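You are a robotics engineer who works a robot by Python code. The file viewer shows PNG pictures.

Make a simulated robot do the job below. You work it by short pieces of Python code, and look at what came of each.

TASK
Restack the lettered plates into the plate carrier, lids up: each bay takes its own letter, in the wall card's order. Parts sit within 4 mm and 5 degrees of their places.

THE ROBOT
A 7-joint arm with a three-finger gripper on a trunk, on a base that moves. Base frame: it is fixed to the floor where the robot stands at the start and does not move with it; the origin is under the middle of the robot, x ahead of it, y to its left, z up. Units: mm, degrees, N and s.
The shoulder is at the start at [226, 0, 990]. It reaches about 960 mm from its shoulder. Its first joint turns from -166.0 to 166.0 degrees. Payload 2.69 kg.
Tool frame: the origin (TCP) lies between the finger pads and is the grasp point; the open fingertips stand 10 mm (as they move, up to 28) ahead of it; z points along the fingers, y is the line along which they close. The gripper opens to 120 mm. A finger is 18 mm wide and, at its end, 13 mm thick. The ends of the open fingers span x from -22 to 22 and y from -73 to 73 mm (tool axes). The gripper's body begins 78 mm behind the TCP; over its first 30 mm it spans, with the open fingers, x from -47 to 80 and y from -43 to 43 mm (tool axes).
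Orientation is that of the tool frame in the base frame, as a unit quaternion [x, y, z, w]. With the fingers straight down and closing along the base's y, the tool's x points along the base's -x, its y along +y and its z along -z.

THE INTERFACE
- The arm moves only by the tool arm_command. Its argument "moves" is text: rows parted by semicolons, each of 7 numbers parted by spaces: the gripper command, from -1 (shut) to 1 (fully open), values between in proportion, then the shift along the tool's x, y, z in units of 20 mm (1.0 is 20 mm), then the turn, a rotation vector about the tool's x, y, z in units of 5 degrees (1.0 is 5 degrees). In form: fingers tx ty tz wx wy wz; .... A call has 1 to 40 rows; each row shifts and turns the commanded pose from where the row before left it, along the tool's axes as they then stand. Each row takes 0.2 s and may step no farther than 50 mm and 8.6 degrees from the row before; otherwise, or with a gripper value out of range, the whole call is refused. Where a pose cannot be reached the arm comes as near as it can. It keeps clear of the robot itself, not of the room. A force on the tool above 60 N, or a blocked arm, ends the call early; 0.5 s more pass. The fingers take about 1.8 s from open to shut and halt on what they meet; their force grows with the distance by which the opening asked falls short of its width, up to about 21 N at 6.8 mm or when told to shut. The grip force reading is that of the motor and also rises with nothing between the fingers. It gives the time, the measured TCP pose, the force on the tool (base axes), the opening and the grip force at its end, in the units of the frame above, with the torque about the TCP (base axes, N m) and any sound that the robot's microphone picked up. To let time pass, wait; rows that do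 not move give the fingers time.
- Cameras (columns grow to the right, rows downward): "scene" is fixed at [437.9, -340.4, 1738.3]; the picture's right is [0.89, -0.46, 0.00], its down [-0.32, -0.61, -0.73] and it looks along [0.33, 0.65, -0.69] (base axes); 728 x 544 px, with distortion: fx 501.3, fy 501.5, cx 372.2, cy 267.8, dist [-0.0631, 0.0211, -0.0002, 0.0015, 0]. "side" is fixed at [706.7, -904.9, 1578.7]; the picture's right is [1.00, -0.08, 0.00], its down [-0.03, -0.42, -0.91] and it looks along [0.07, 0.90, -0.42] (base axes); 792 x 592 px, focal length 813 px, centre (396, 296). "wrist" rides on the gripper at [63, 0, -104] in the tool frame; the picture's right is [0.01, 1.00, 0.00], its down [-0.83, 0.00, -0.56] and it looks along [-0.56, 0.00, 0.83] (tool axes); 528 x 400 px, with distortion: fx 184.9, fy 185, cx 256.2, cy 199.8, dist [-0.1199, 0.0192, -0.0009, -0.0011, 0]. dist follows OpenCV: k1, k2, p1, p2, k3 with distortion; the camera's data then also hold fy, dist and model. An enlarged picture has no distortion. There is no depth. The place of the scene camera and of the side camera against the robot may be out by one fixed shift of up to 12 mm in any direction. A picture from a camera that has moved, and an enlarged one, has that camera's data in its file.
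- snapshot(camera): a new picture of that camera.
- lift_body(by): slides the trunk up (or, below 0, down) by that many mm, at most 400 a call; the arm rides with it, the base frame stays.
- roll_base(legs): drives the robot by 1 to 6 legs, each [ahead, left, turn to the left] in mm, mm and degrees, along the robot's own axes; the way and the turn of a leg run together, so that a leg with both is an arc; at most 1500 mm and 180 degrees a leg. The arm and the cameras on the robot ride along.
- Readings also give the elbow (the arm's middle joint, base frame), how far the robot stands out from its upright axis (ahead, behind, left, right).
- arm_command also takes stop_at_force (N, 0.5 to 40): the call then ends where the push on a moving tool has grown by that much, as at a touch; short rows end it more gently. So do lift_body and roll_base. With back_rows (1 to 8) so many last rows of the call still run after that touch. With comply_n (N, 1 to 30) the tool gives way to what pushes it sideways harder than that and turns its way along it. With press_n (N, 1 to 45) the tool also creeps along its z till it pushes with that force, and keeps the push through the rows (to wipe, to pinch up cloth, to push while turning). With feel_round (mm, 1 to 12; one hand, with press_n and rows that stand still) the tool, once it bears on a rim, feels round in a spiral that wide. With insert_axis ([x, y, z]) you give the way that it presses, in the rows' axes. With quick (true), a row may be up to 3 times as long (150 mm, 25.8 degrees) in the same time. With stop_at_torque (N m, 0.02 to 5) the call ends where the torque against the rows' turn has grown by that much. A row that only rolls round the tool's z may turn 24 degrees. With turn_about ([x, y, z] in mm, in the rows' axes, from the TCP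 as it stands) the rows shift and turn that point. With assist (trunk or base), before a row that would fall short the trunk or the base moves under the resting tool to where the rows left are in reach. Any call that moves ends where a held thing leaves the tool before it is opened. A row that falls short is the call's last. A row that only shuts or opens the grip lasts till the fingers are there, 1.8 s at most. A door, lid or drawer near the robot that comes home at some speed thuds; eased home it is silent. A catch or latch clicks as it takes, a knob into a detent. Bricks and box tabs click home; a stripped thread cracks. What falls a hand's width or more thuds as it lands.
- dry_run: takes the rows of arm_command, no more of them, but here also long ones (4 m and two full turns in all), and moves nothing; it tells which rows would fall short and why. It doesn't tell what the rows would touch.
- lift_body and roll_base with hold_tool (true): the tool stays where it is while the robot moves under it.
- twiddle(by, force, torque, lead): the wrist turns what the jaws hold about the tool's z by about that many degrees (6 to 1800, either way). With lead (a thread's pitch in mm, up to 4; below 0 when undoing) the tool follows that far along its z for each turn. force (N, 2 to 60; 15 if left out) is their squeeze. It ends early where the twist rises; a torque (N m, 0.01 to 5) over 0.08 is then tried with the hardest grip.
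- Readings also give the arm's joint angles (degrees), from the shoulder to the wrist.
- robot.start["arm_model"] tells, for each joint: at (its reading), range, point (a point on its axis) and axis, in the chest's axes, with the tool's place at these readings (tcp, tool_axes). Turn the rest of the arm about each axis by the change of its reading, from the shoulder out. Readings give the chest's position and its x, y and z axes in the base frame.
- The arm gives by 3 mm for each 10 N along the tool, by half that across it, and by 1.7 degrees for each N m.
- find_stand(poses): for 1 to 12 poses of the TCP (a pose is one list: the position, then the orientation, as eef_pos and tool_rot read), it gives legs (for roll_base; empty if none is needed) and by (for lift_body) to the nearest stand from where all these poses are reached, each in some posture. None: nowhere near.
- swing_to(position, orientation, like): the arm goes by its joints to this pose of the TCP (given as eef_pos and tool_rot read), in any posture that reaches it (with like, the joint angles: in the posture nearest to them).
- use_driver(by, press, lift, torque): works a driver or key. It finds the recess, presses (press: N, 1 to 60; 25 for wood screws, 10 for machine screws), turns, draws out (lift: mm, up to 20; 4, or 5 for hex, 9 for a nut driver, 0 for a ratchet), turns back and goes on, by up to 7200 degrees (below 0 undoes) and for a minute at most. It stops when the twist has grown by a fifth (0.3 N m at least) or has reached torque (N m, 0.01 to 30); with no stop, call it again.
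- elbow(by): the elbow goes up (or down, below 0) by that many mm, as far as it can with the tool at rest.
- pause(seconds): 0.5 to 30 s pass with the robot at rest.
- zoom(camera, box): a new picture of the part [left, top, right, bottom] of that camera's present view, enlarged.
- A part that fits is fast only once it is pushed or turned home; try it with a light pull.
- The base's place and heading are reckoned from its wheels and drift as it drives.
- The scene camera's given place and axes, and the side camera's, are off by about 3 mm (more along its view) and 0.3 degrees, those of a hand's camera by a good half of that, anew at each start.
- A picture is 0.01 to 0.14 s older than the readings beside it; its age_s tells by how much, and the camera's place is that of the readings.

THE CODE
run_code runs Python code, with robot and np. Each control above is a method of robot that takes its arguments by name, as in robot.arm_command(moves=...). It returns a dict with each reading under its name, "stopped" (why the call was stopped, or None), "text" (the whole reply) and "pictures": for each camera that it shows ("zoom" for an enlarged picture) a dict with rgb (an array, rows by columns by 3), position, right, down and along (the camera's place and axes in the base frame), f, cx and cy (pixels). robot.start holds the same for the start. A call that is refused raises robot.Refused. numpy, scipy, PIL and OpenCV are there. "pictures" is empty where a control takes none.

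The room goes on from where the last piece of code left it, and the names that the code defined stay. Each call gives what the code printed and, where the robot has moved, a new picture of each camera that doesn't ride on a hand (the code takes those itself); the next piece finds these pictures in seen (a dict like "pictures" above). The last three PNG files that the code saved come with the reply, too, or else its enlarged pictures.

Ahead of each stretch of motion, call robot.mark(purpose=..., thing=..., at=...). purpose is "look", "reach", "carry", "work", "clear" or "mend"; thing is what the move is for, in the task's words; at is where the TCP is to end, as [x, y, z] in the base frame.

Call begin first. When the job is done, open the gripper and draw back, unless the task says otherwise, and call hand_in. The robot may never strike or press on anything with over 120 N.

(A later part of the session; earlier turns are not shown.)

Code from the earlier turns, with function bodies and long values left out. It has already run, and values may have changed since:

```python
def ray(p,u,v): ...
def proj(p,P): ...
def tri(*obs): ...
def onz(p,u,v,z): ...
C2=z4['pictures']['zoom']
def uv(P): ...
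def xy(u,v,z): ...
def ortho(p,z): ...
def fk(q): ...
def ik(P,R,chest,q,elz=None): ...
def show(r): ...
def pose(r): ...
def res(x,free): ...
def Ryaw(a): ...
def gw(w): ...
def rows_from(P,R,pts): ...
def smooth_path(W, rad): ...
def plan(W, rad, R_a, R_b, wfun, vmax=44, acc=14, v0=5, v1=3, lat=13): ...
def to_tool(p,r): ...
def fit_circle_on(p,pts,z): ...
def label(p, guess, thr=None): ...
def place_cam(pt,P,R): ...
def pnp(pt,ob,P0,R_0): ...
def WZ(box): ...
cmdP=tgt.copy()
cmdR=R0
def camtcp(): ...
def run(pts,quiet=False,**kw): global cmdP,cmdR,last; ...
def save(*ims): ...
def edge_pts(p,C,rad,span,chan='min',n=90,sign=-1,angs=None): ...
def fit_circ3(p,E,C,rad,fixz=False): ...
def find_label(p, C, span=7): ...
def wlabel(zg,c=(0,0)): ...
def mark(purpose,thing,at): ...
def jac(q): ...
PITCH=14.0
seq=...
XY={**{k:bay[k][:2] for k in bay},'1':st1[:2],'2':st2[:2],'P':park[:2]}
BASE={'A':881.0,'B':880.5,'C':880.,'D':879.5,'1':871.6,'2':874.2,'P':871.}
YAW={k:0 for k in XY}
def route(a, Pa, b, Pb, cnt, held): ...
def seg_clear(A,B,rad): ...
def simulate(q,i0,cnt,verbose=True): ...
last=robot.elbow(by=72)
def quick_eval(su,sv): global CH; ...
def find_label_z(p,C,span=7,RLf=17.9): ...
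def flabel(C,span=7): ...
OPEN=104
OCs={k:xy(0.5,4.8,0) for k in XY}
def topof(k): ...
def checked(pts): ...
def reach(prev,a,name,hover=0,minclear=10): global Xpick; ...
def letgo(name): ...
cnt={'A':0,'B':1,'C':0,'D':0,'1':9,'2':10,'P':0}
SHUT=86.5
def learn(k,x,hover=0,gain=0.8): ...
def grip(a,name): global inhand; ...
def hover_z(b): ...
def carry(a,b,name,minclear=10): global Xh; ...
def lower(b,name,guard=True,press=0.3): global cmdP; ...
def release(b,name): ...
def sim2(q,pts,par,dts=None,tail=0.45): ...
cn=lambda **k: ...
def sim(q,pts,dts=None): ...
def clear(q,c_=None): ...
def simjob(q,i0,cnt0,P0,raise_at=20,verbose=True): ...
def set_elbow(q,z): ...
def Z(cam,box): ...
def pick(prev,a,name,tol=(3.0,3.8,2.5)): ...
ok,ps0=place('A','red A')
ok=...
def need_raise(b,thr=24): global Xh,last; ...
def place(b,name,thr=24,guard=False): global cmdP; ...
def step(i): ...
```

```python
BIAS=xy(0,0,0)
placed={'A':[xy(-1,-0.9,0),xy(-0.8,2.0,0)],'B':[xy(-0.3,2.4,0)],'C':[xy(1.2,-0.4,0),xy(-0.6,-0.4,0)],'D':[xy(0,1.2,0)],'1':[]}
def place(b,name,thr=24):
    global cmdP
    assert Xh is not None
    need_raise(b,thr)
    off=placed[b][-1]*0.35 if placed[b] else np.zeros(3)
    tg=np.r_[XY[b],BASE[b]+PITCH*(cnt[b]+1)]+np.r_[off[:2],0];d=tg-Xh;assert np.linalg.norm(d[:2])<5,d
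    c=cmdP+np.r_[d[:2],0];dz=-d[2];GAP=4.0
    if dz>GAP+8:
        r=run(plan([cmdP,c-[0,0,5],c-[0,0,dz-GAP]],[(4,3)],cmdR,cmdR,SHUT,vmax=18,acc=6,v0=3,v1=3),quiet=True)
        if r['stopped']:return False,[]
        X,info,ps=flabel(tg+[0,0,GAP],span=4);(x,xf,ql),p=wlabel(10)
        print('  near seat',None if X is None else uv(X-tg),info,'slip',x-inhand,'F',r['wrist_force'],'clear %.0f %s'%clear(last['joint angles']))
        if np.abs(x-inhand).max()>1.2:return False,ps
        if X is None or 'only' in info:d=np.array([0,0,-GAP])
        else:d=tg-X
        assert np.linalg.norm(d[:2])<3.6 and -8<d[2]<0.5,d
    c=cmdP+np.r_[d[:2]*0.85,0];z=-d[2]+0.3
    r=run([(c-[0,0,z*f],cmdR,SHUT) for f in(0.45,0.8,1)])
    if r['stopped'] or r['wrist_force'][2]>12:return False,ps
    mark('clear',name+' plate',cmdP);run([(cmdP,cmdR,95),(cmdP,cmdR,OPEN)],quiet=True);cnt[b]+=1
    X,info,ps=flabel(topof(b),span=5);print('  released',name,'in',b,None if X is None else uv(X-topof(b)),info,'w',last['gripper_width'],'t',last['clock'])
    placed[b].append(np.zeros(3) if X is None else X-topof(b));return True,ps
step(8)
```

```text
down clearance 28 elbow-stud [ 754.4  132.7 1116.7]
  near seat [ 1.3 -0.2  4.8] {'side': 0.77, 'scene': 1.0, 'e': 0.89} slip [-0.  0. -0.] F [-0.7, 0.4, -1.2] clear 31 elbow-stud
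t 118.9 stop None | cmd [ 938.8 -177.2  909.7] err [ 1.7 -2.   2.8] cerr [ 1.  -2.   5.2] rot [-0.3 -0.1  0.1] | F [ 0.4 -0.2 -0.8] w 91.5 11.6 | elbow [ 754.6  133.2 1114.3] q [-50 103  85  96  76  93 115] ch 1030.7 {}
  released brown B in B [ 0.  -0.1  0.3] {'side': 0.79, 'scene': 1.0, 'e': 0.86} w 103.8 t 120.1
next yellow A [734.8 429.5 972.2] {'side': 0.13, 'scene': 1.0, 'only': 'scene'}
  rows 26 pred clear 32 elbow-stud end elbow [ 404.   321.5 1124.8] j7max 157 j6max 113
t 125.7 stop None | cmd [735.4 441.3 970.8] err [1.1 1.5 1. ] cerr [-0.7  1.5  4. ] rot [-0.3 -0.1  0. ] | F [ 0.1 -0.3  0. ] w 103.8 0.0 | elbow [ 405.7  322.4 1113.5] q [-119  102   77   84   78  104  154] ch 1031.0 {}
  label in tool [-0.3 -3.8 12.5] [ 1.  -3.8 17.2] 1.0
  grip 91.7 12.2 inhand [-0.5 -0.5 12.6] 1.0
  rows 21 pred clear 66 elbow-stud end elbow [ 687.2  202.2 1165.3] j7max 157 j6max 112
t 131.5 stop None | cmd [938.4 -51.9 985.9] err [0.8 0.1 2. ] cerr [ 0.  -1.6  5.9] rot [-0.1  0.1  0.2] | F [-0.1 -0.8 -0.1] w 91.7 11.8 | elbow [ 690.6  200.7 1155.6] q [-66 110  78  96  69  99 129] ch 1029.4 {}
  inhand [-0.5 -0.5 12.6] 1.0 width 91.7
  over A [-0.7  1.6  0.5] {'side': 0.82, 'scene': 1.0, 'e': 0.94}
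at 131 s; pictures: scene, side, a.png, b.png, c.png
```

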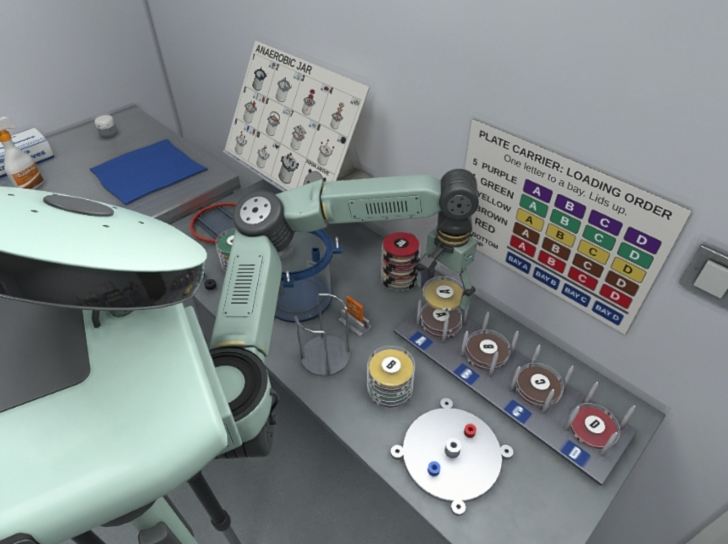

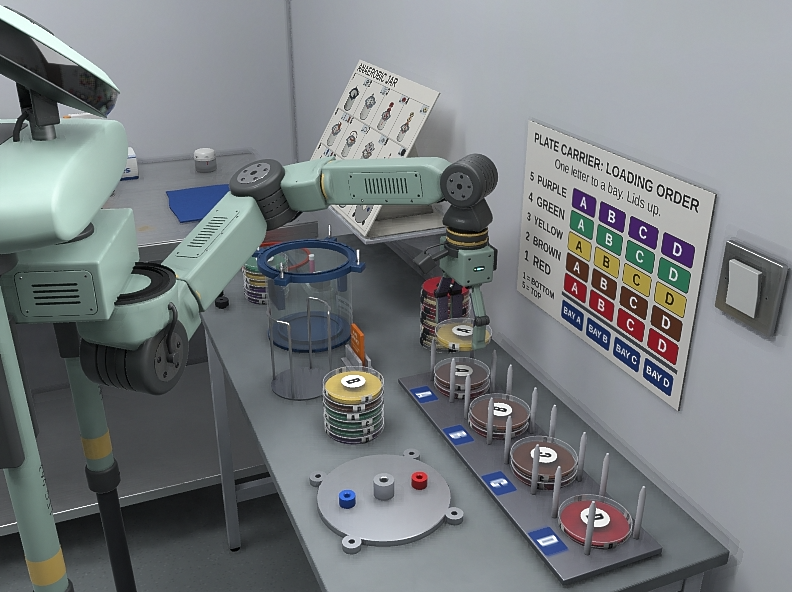

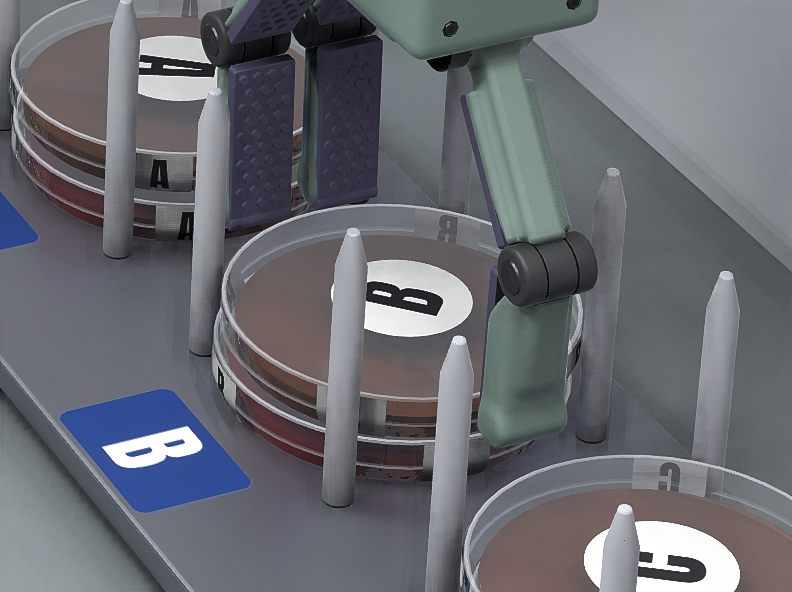

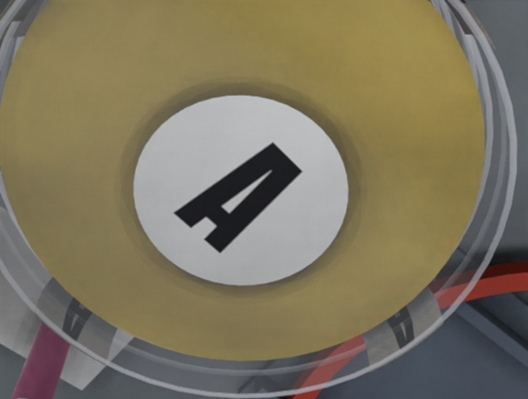

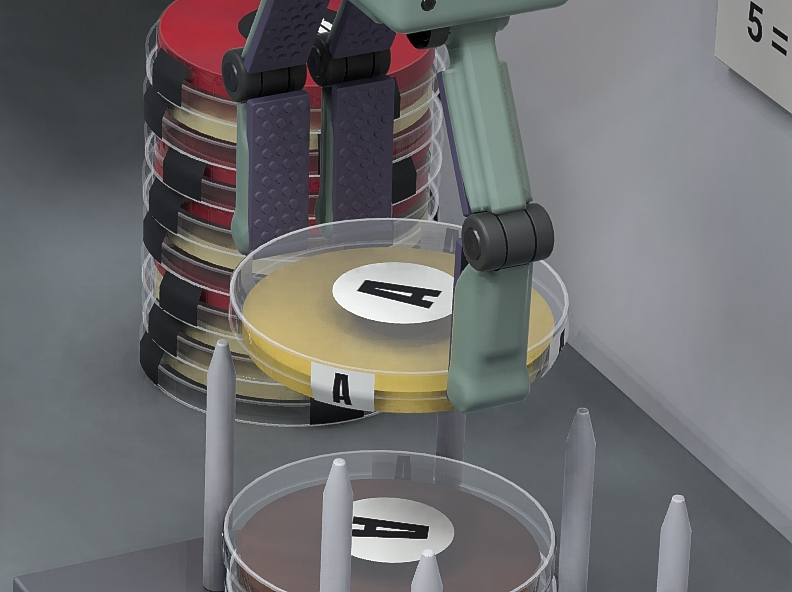

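```python
YAW['1']=25
step(9)
```

```text
down clearance 31 elbow-stud [ 694.4  213.1 1127.8]
  near seat [-0.5 -0.4  4.4] {'side': 0.72, 'scene': 1.0, 'e': 0.89} slip [-0.  0.  0.] F [0.6, -0.2, -0.3] clear 33 elbow-stud
t 133.7 stop None | cmd [939.3 -52.5 925.1] err [ 2.2 -2.4  2.7] cerr [-0.2 -2.4  5.3] rot [-0.2  0.1  0.1] | F [0.9 1.  1.4] w 91.7 12.5 | elbow [ 693.6  209.9 1128.5] q [-66 105  83 100  74  94 127] ch 1029.4 {}
  released yellow A in A [0.3 0.1 0.5] {'side': 0.77, 'scene': 1.0, 'e': 0.85} w 103.9 t 134.9
next yellow B [737.7 -89.4 955.8] {'side': 1.0, 'scene': 1.0, 'e': 0.42}
  rows 13 pred clear 35 elbow-stud end elbow [ 618.5  254.7 1174. ] j7max 128 j6max 99
t 138.0 stop None | cmd [737.6 -86.5 954.9] err [ 0.4 -1.4  2.3] cerr [ 0.7 -2.9  4.4] rot [-0.  -0.1 -0.1] | F [-0.3 -0.1  0.3] w 103.9 0.1 | elbow [ 629.4  254.2 1157.3] q [-79 108  66 134  61  93  78] ch 1028.9 {}
  label in tool [-1.1  1.1 11.9] [-0.   1.  17.3] 0.99
  grip 91.7 12.8 inhand [-1.3 -0.7 12.1] 0.99
  rows 11 pred clear 50 elbow-stud end elbow [ 750.5  121.9 1145.2] j7max 117 j6max 101
t 141.7 stop None | cmd [ 937.9 -177.9  986.1] err [-2.8 -2.2  1.5] cerr [-2.1 -2.9  3.8] rot [-0.1  0.1  0. ] | F [ 0.5 -0.4  0.9] w 91.7 12.4 | elbow [ 748.7  117.1 1143. ] q [-49 107  78  91  72 101 116] ch 1028.9 {}
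  inhand [-1.2 -0.7 12. ] 1.0 width 91.7
  over B [-2.4 -1.6  1.5] {'side': 0.92, 'scene': 1.0, 'e': 0.95}
at 142 s; pictures: scene, side, a.png, b.png, c.png
```

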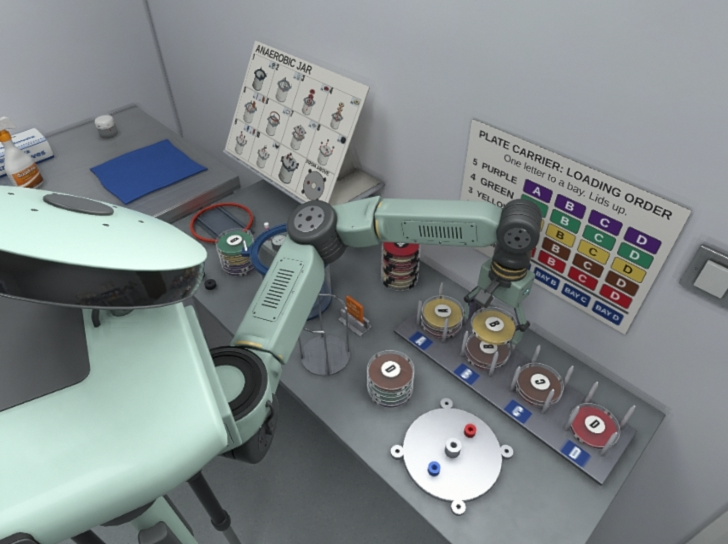

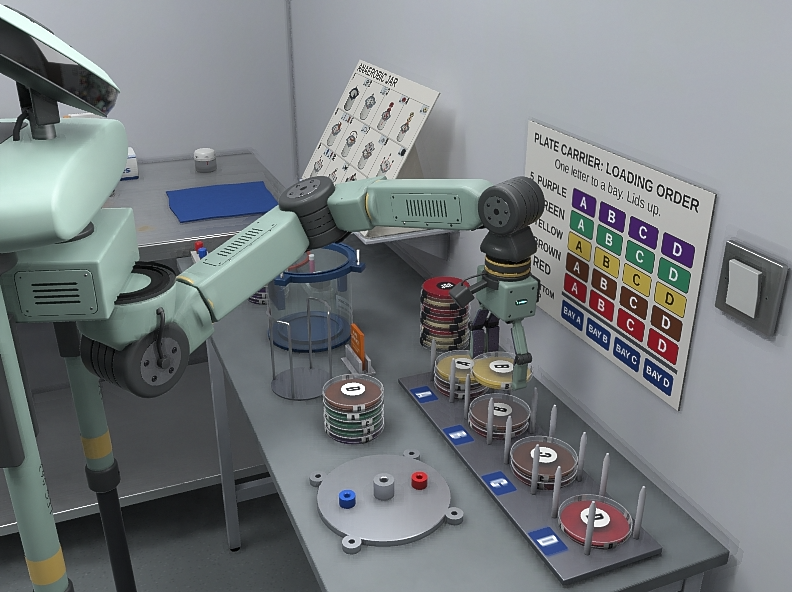

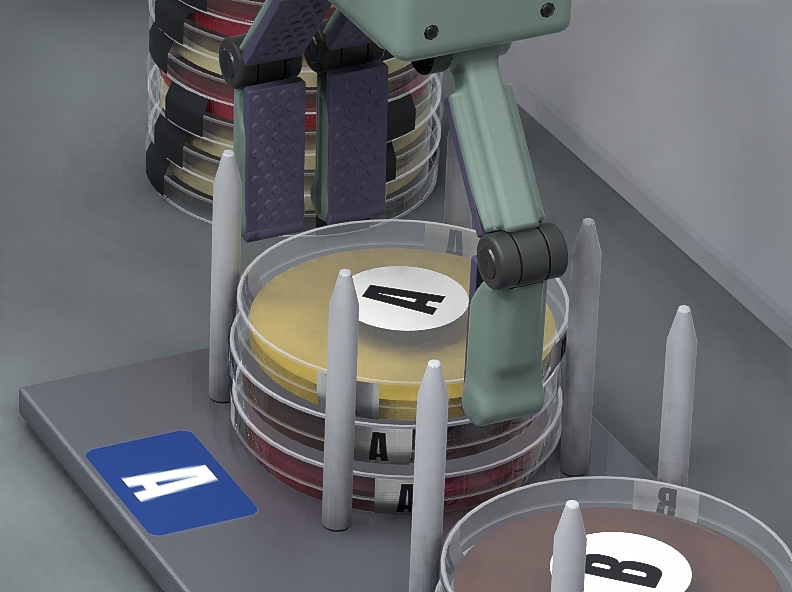

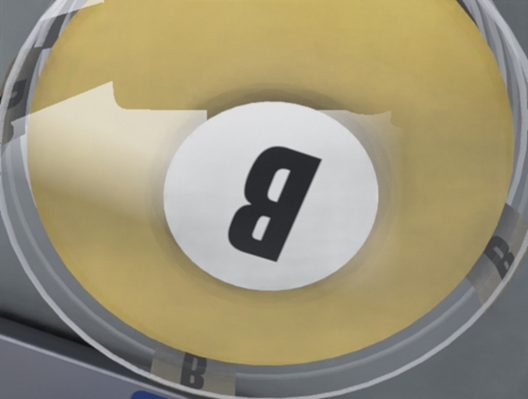

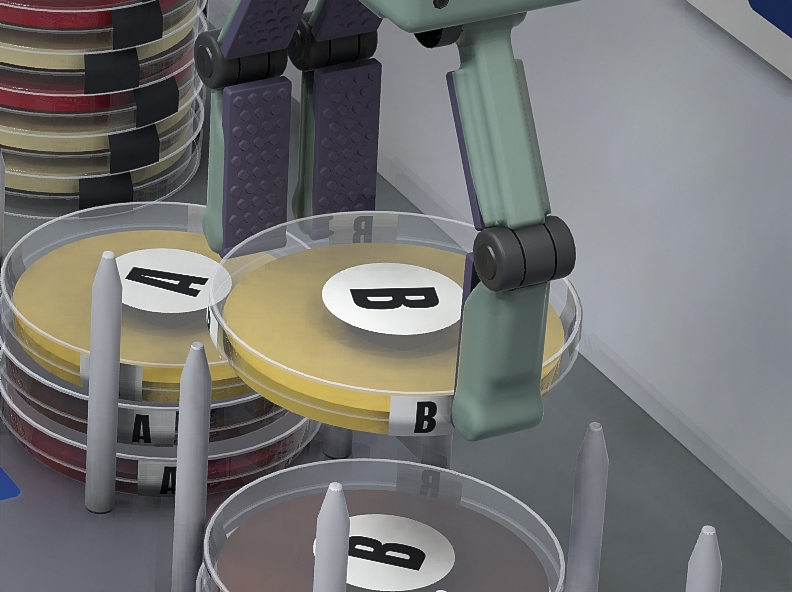

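```python
OCs['B']=OCs['B']-0.4*xy(2.4,1.6,0)
step(10)
```

```text
down clearance 29 elbow-stud [ 756.2  131.2 1112.4]
  near seat [1.4 0.8 3.7] {'side': 0.8, 'scene': 1.0, 'e': 0.89} slip [ 0.1  0.  -0.1] F [0.2, -0.3, 0.2] clear 33 elbow-stud
t 144.0 stop None | cmd [ 939.2 -177.   924.5] err [ 0.4 -2.2  3.5] cerr [ 0.4 -1.6  5.1] rot [-0.2  0.   0. ] | F [ 0.4 -0.8  1.7] w 91.7 12.3 | elbow [ 756.   128.  1116.3] q [-50 103  83  95  76  96 115] ch 1029.5 {}
  released yellow B in B [1.  0.5 0.4] {'side': 0.89, 'scene': 1.0, 'e': 0.89} w 104.3 t 144.7
next brown D [737.1 -89.  941.9] {'side': 1.0, 'scene': 1.0, 'e': 0.45}
  rows 14 pred clear 33 elbow-stud end elbow [ 631.1  259.7 1145.2] j7max 117 j6max 101
t 148.0 stop None | cmd [737.1 -84.9 939.8] err [ 1.  -1.1  1.9] cerr [-0.2 -1.6  3.9] rot [-0.2 -0.2 -0.2] | F [-0.7 -0.4  0. ] w 104.3 0.1 | elbow [ 632.2  258.8 1145.1] q [-79 107  68 136  63  92  77] ch 1031.6 {}
  label in tool [-1.1 -0.3 10.5] [-0.8 -0.3 17.5] 0.98
  grip 92.2 12.3 inhand [-1.1 -0.7 10.4] 0.99
  rows 15 pred clear 70 upper-rack end elbow [ 772.9 -112.1 1145.2] j7max 112 j6max 101
t 152.7 stop None | cmd [ 937.9 -425.1  985.3] err [ 0.6 -2.2  0.3] cerr [ 2.1 -2.7  3. ] rot [-0.3 -0.3  0.1] | F [-0.6 -0.3 -0.2] w 92.2 12.2 | elbow [ 771.7 -112.7 1146.2] q [ -9 109  90  57  74 100 113] ch 1028.4 {}
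  inhand [-1.  -0.6 10.4] 1.0 width 92.2
  over D [ 1.6  0.5 -0.4] {'side': 1.0, 'scene': 1.0, 'e': 0.94}
at 153 s; pictures: scene, side, a.png, b.png, c.png
```

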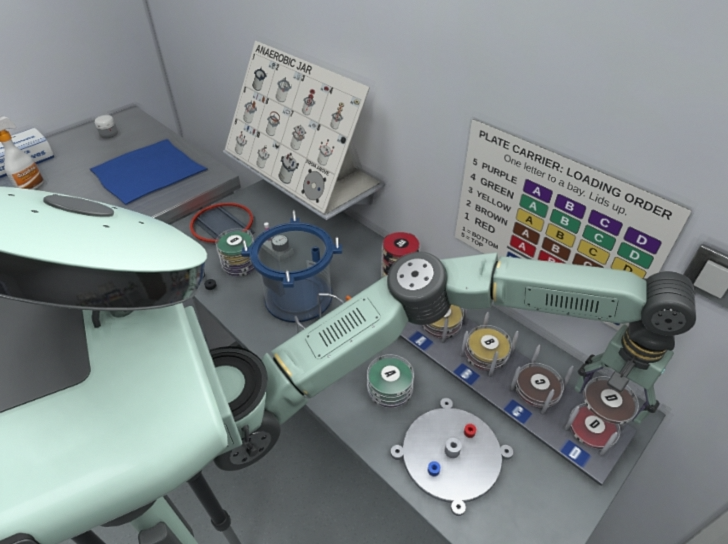

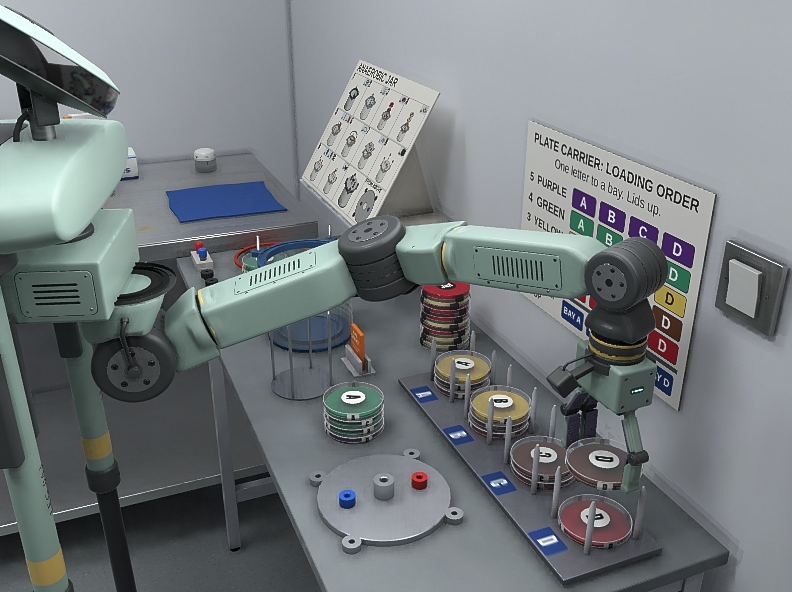

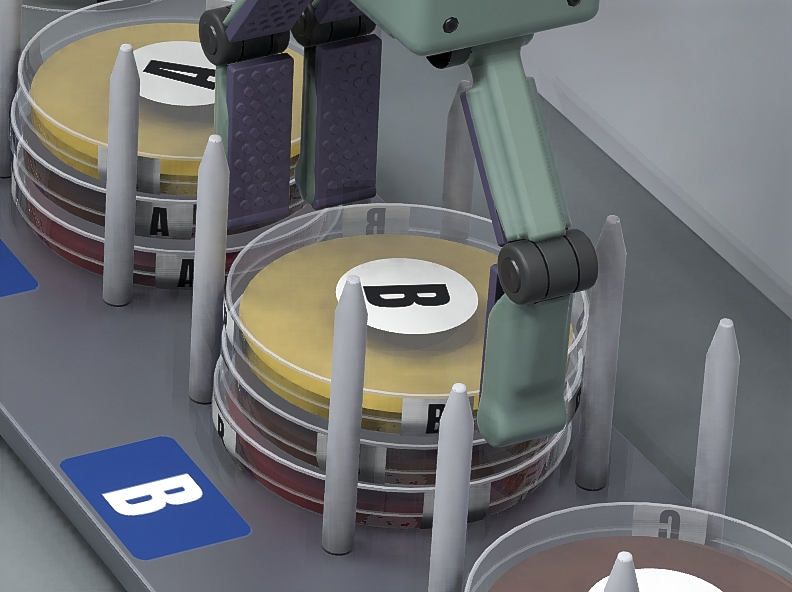

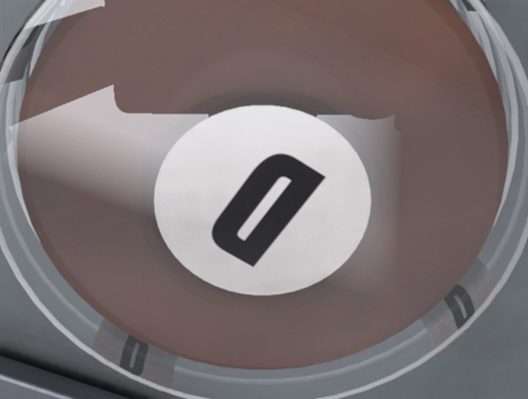

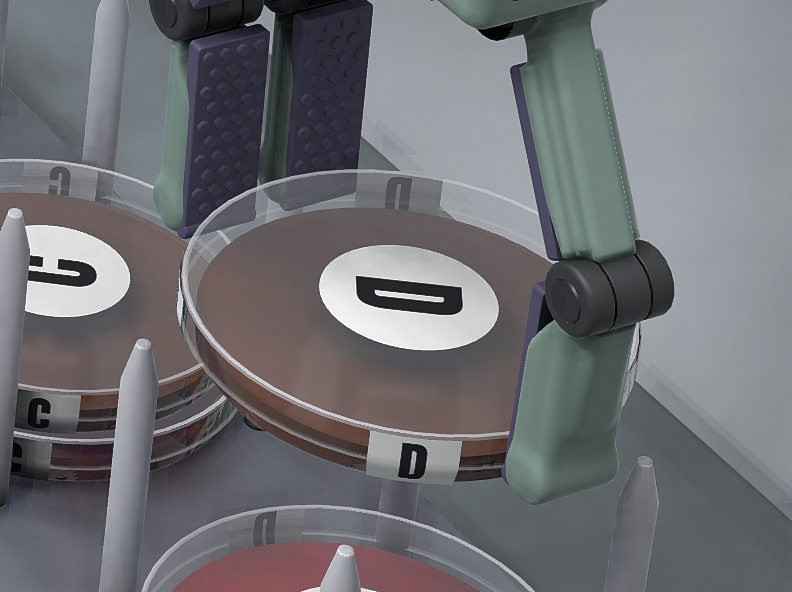

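```python
YAW['1']=30
step(11)
```

```text
down clearance 78 upper-rack [ 784.9  -98.7 1115. ]
  near seat [ 0.1 -0.1  3.9] {'side': 0.92, 'scene': 0.77, 'e': 0.96} slip [ 0.1  0.1 -0.1] F [-0.2, -0.3, 0.0] clear 80 upper-rack
t 155.1 stop None | cmd [ 936.2 -425.1  910.1] err [ 1.2 -1.3  1.6] cerr [ 0.4 -1.3  4.1] rot [-0.3 -0.3  0.2] | F [ 0.6 -0.4  0.2] w 92.2 12.1 | elbow [ 787.3  -98.6 1112.8] q [-12 104  92  65  76  94 109] ch 1028.4 {}
  released brown D in D [-0.6  2.1  0.2] {'side': 0.93, 'scene': 0.74, 'e': 0.87} w 104.0 t 156.1
next green A [737.  -89.1 927.7] {'side': 1.0, 'scene': 1.0, 'e': 0.42}
  rows 19 pred clear 52 fore-stud end elbow [ 637.3  261.6 1128.6] j7max 111 j6max 100
t 160.4 stop None | cmd [737.5 -84.5 925.4] err [ 0.7 -2.4  2.2] cerr [ 1.1 -2.2  4.4] rot [-0.1 -0.1 -0.2] | F [-0.2 -0.3 -0.3] w 104.0 0.1 | elbow [ 639.8  261.8 1125.9] q [-78 104  70 137  66  93  71] ch 1029.5 {}
  label in tool [-0.1 -0.3  9.2] [-0.6 -0.3 17.7] 1.0
  grip 91.6 12.4 inhand [-0.2 -0.7  9.4] 1.0
  rows 11 pred clear 22 upper-stud end elbow [ 705.   204.6 1119.8] j7max 127 j6max 106
t 164.2 stop None | cmd [939.3 -53.  982.2] err [-0.  -1.8  2.3] cerr [ 0.3 -2.4  5.3] rot [ 0.  -0.2  0. ] | F [0.5 1.  0.2] w 91.6 11.7 | elbow [ 703.5  203.2 1127.3] q [-65 104  74  96  74 103 127] ch 1030.4 {}
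  inhand [-0.2 -0.7  9.3] 1.0 width 91.6
  over A [-1.1 -0.3  1.1] {'side': 0.83, 'scene': 1.0, 'e': 0.93}
at 164 s; pictures: scene, side, a.png, b.png, c.png
```

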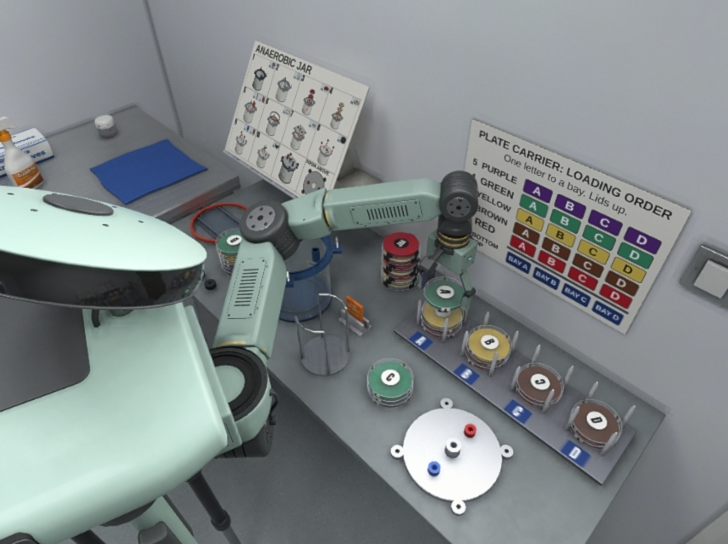

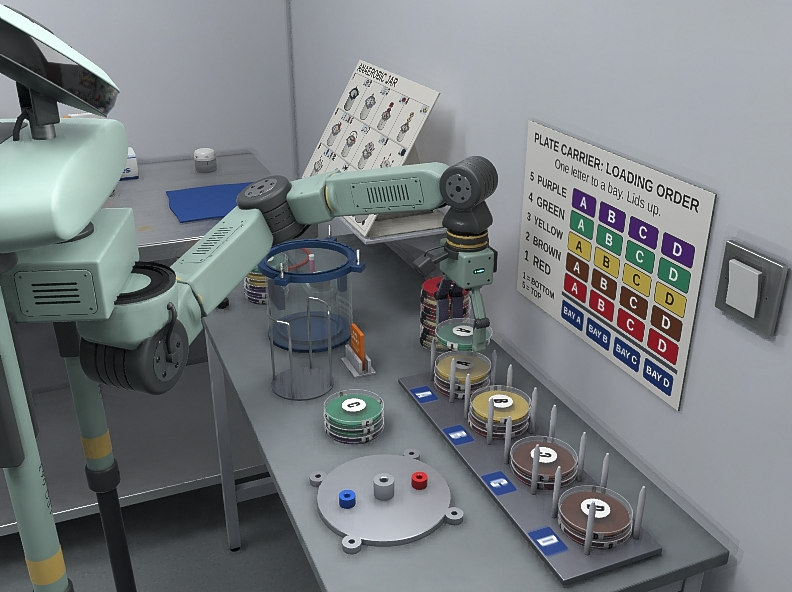

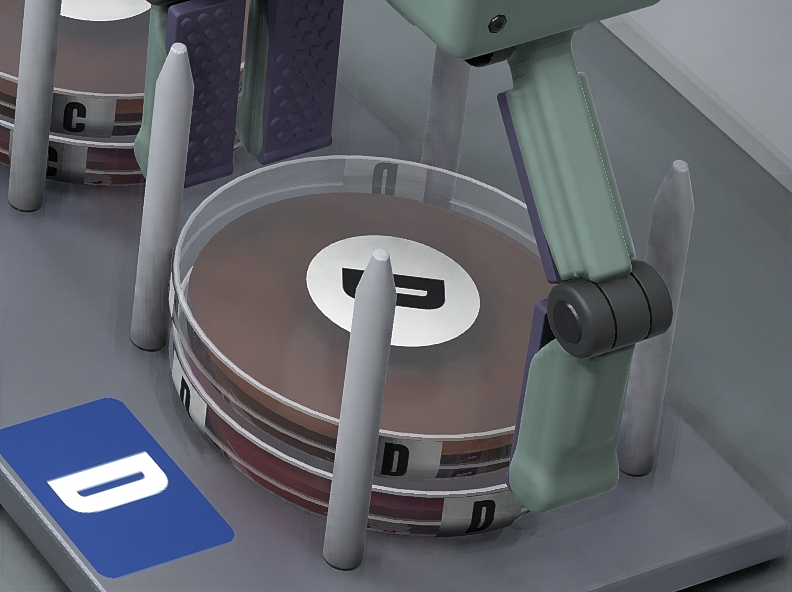

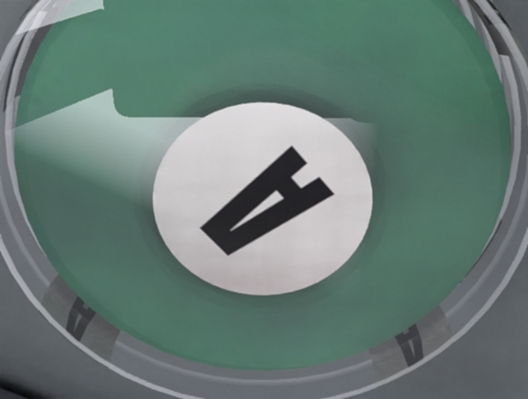

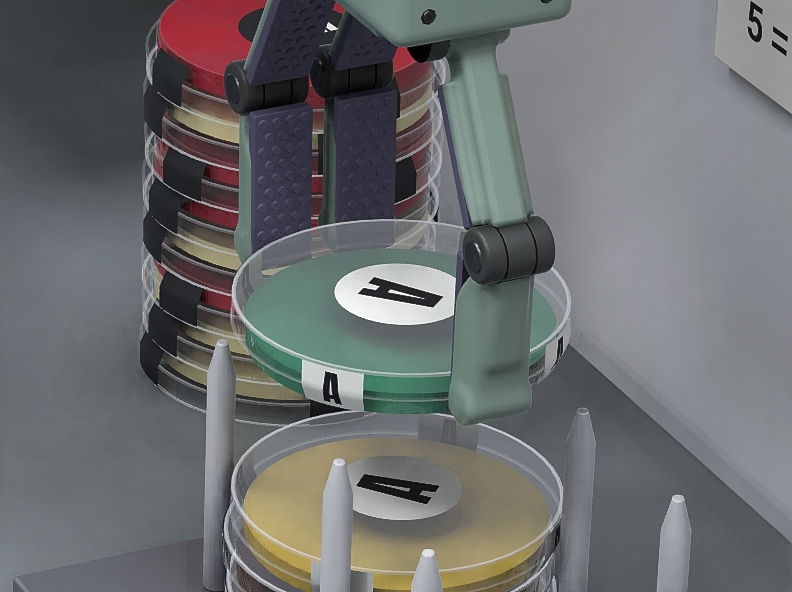

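```python
X,info,_=flabel(topof('1'));print(uv(X),info);XY['1']=X[:2]
step(12)
```

```text
[737.7 -88.5 913.6] {'side': 1.0, 'scene': 1.0, 'e': 0.42}
  down clearance 10 elbow-stud [ 702.9  212.5 1103.8]
  raised [ 671.8  193.5 1201.7] [ 0.9  0.2 -0. ] {'side': 0.83, 'scene': 1.0, 'e': 0.92}
  near seat [ 0.  -0.7  3. ] {'side': 0.83, 'scene': 1.0, 'e': 0.91} slip [-0. -0. -0.] F [-0.2, 0.8, -0.6] clear 53 elbow-stud
t 167.4 stop None | cmd [939.5 -52.3 936.3] err [ 1.3 -2.7  2.6] cerr [ 0.5 -1.8  4.6] rot [-0.2 -0.2 -0.1] | F [0.9 0.6 1.8] w 91.6 11.5 | elbow [ 690.3  203.2 1147.5] q [-67 109  85  99  70  92 129] ch 1029.1 {}
  released green A in A [0.4 0.7 0.6] {'side': 0.93, 'scene': 1.0, 'e': 0.88} w 103.4 t 168.4
next green D [735.8 430.  958.2] {'side': 0.42, 'scene': 0.46, 'only': 'scene'}
  rows 23 pred clear 55 elbow-stud end elbow [ 403.5  323.2 1117.7] j7max 157 j6max 113
t 173.5 stop None | cmd [737.7 440.5 955.4] err [ 1.8 -0.5 -1. ] cerr [ 2.2 -1.2  1.3] rot [-0.1 -0.   0. ] | F [-0.3  0.5 -0.6] w 103.4 0.1 | elbow [ 401.2  321.  1117.3] q [-119  102   80   86   78  101  154] ch 1031.6 {}
  label in tool [ 0.2 -0.1  9.3] [-0.2 -0.1 17.7] 1.0
  grip 91.0 11.9 inhand [ 0.1 -0.7  9.3] 1.0
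  rows 25 pred clear 93 fore-stud end elbow [ 613.7  256.  1177.4] j7max 157 j6max 111
t 179.9 stop None | cmd [738.2 -83.6 935. ] err [ 2.3  0.5 -0.7] cerr [2.  1.6 1.2] rot [-0.2 -0.   0.2] | F [ 0.4 -0.6 -0.4] w 91.0 11.8 | elbow [ 629.9  261.3 1145.8] q [-80 107  70 136  64  91  73] ch 1029.4 {}
  inhand [ 0.  -0.7  9.3] 0.99 width 91.0
  over 1 [ 1.4  2.8 -2.3] {'side': 1.0, 'scene': 0.81, 'e': 0.43}
at 180 s; pictures: scene, side, a.png, b.png, c.png
```

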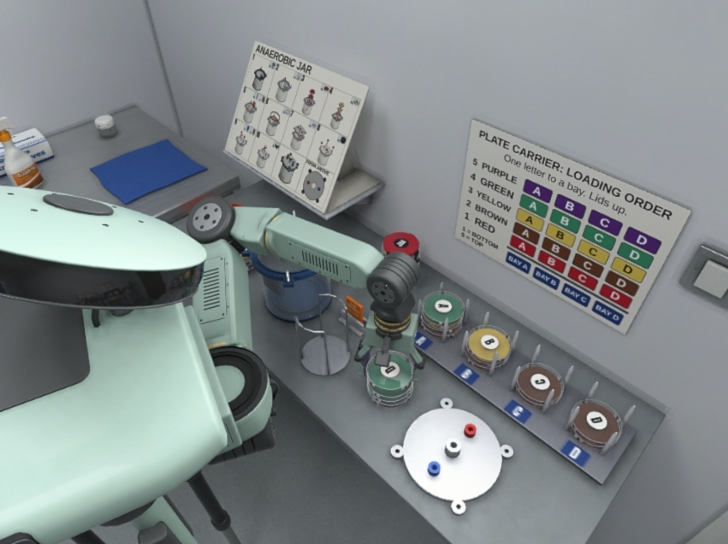

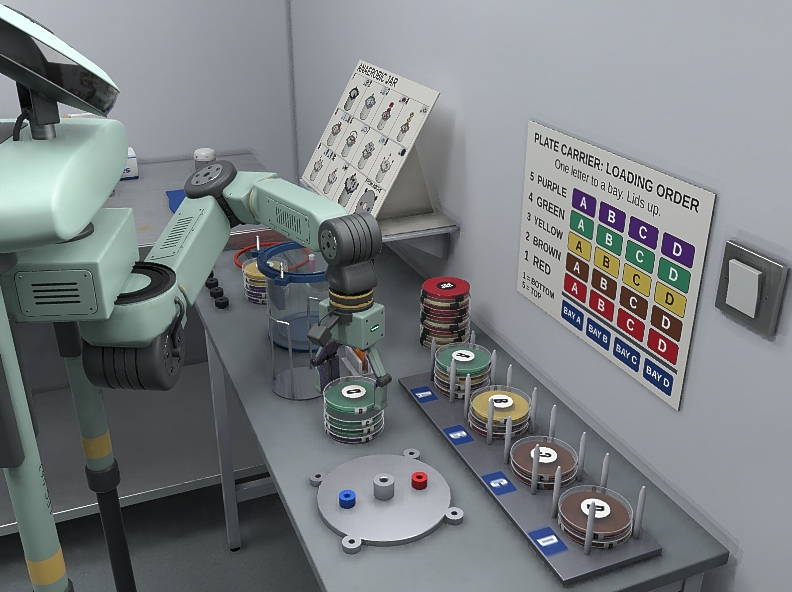

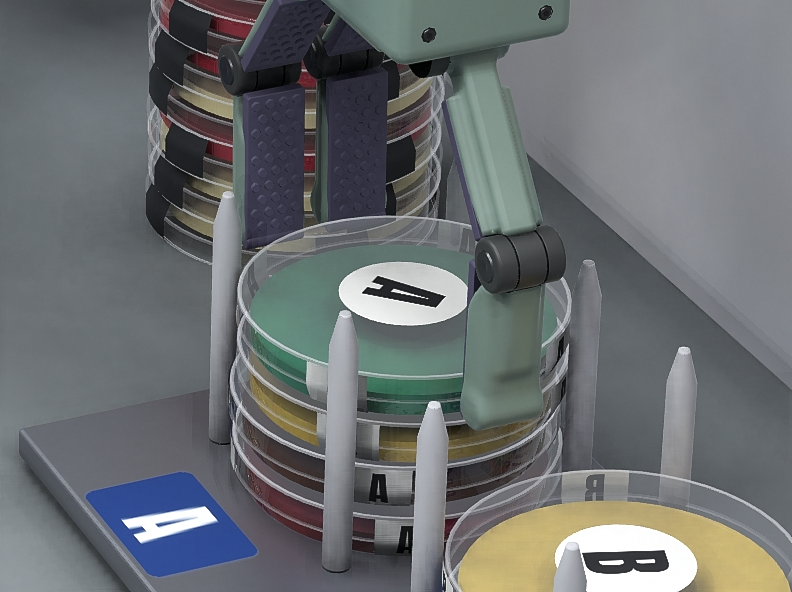

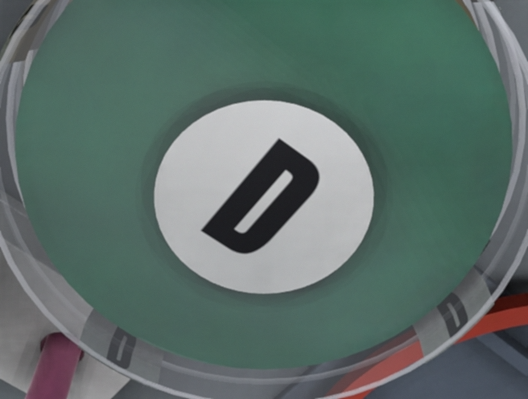

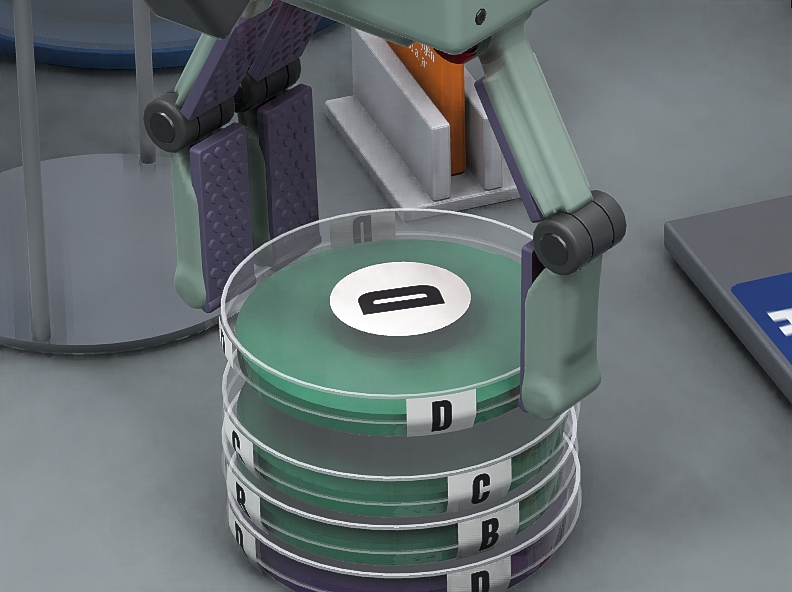

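```python
OCs['1']=OCs['1']+0.6*xy(1.4,2.8,-2.3)
step(13)
```

```text
down clearance 65 fore-stud [ 630.1  261.  1143.5]
t 180.8 stop None | cmd [737. -86. 927.] err [ 2.3 -1.1 -0.7] cerr [ 0.7 -0.9  2.1] rot [-0.2  0.   0.2] | F [-0.3  0.2 -0.5] w 91.0 12.7 | elbow [ 634.9  261.2 1143.8] q [-79 106  71 137  65  91  72] ch 1029.3 {}
  released green D in 1 [-0.5 -0.8  0.1] {'side': 1.0, 'scene': 0.81, 'e': 0.43} w 103.5 t 182.0
next yellow C [736.1 430.1 944.2] {'side': 0.52, 'scene': 0.0, 'only': 'side'}
  rows 25 pred clear 71 fore-stud end elbow [ 401.7  324.9 1110.1] j7max 157 j6max 113
t 187.6 stop None | cmd [737.7 440.8 941.8] err [ 2.2 -0.5 -1.7] cerr [ 0.6 -1.5  0.2] rot [-0.1 -0.2  0.2] | F [ 0.4 -0.7  0.3] w 103.5 0.0 | elbow [ 402.3  325.2 1096.7] q [-119  100   79   87   80  101  153] ch 1029.8 {}
  label in tool [0.1 0.9 8.6] [-0.7  0.9 17.8] 1.0
  grip 91.8 12.1 inhand [ 0.1 -0.5  9.4] 1.0
  rows 27 pred clear 69 upper-rack end elbow [ 774.3   14.6 1164.8] j7max 157 j6max 112
t 194.7 stop None | cmd [ 939.6 -302.6  983.6] err [ 1.4 -2.1  1.6] cerr [ 0.5 -1.5  3.9] rot [-0.3  0.1  0.2] | F [ 0.4 -1.1  0.2] w 91.8 12.5 | elbow [ 777.9   11.6 1158.8] q [-30 110  86  79  70  98 112] ch 1030.8 {}
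  inhand [ 0.1 -0.5  9.4] 1.0 width 91.8
  over C [ 0.6 -0.7  0.4] {'side': 1.0, 'scene': 1.0, 'e': 0.95}
at 195 s; pictures: scene, side, a.png, b.png, c.png
```

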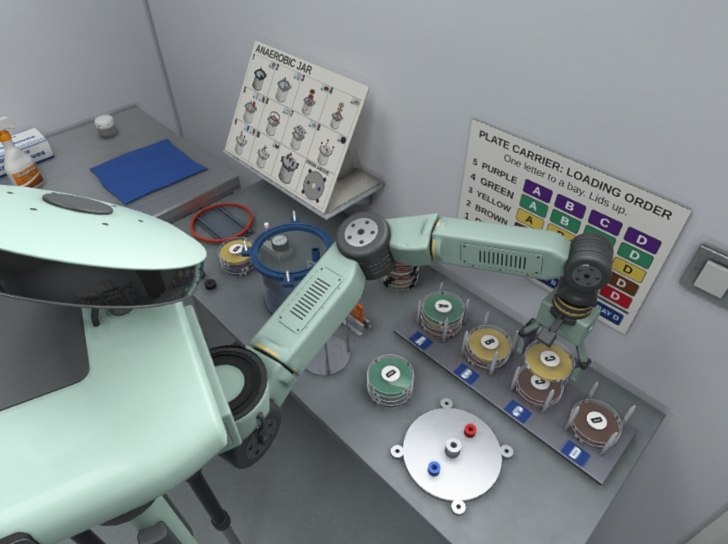

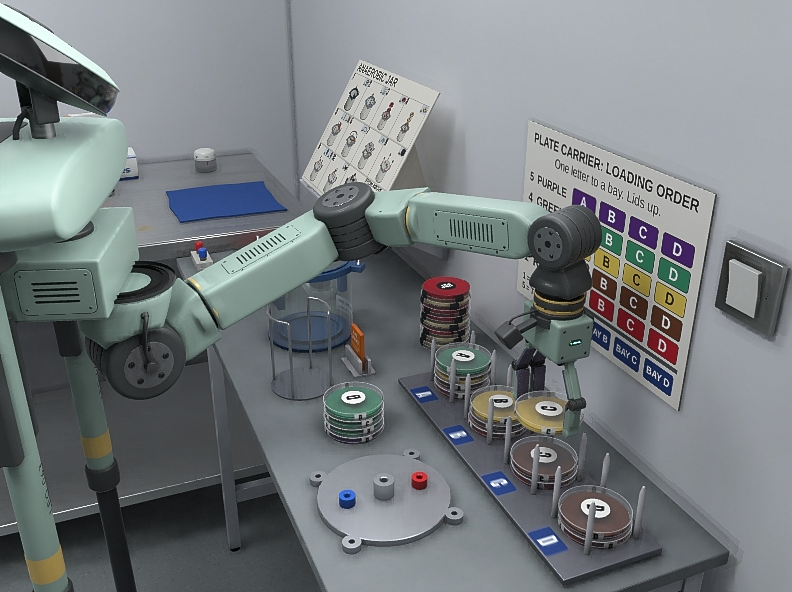

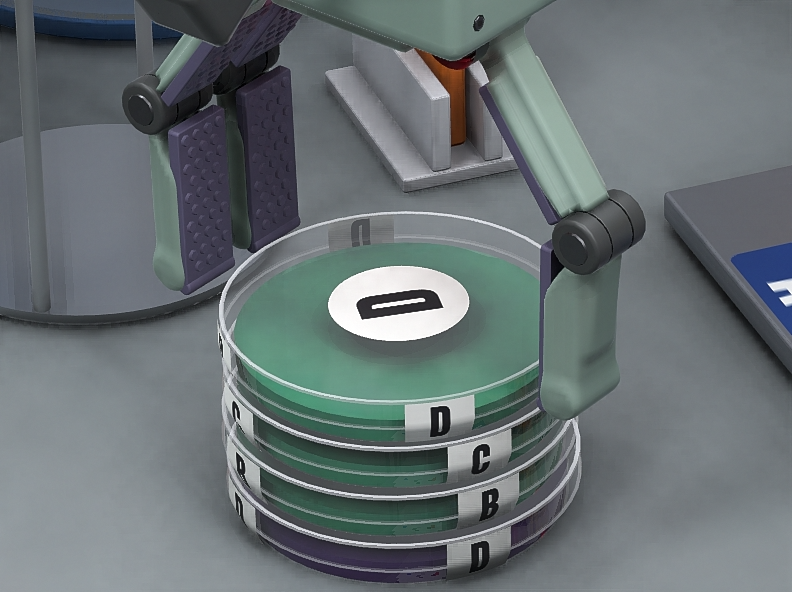

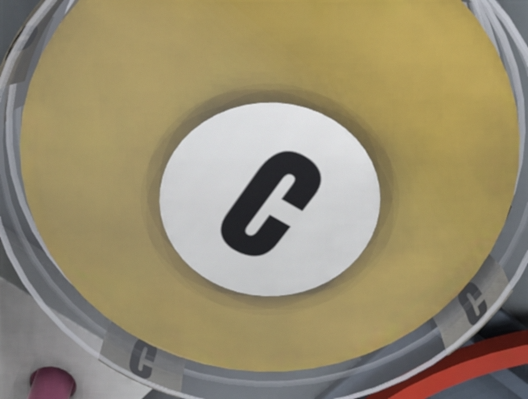

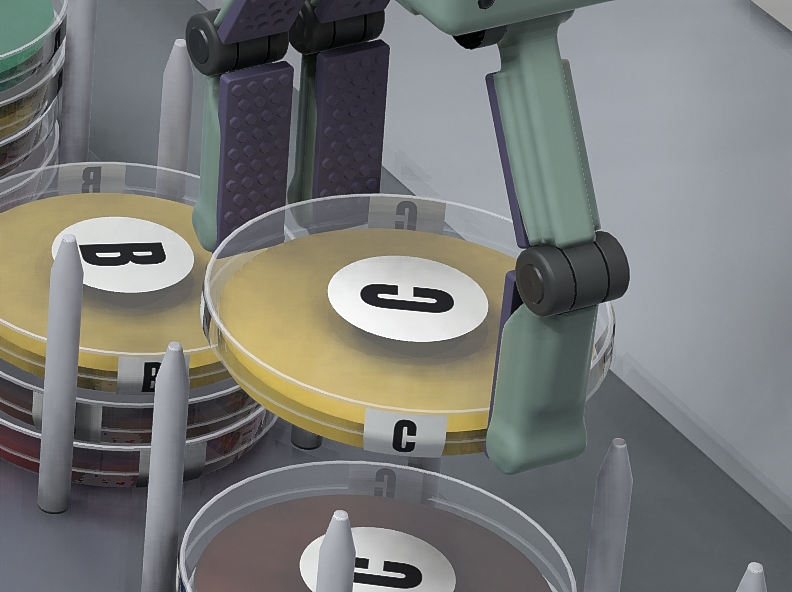

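```python
print('gauge',uv(onz(C2,637,273,915)),'its base corners',uv(onz(C2,640,398,874)),uv(onz(C2,545,318,874)))
OCs['2']=OCs['2']+[0,0,0.3]
step(14)
```

```text
gauge [841.  394.2 915. ] its base corners [817.2 369.7 874. ] [820. 441. 874.]
  down clearance 46 upper-rack [ 785.1   23.3 1130.1]
  near seat [-0.2  0.5  3.6] {'side': 0.92, 'scene': 1.0, 'e': 0.82} slip [-0. -0. -0.] F [-0.6, -0.5, -0.4] clear 48 upper-rack
t 197.1 stop None | cmd [ 939.  -302.5  922.4] err [ 0.8 -1.6  1.7] cerr [-0.4 -2.6  4.3] rot [-0.3  0.1  0.2] | F [-0.2 -0.3  2. ] w 91.8 11.5 | elbow [ 785.7   24.5 1132.6] q [-32 106  89  84  74  93 110] ch 1030.9 {}
  released yellow C in C [-0.1 -0.7  0.5] {'side': 0.92, 'scene': 1.0, 'e': 0.86} w 104.5 t 198.5
next yellow D [735.6 429.3 930.2] {'side': 0.1, 'scene': 0.84, 'only': 'scene'}
  rows 30 pred clear 50 upper-rack end elbow [ 399.   325.9 1103.9] j7max 157 j6max 113
t 204.9 stop None | cmd [736.6 440.7 928.9] err [ 2.7 -1.5  0.3] cerr [ 2.6 -2.9  3.4] rot [ 0.  -0.1 -0.1] | F [0.1 0.1 0.6] w 104.5 0.1 | elbow [ 401.3  325.  1099.3] q [-120   99   80   88   81  100  153] ch 1031.9 {}
  label in tool [-0.4  0.1 12.6] [ 1.   0.1 17.2] 1.0
  OFF at pick [-0.4  0.8  2.6]
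at 205 s; pictures: scene, side, a.png, b.png
```

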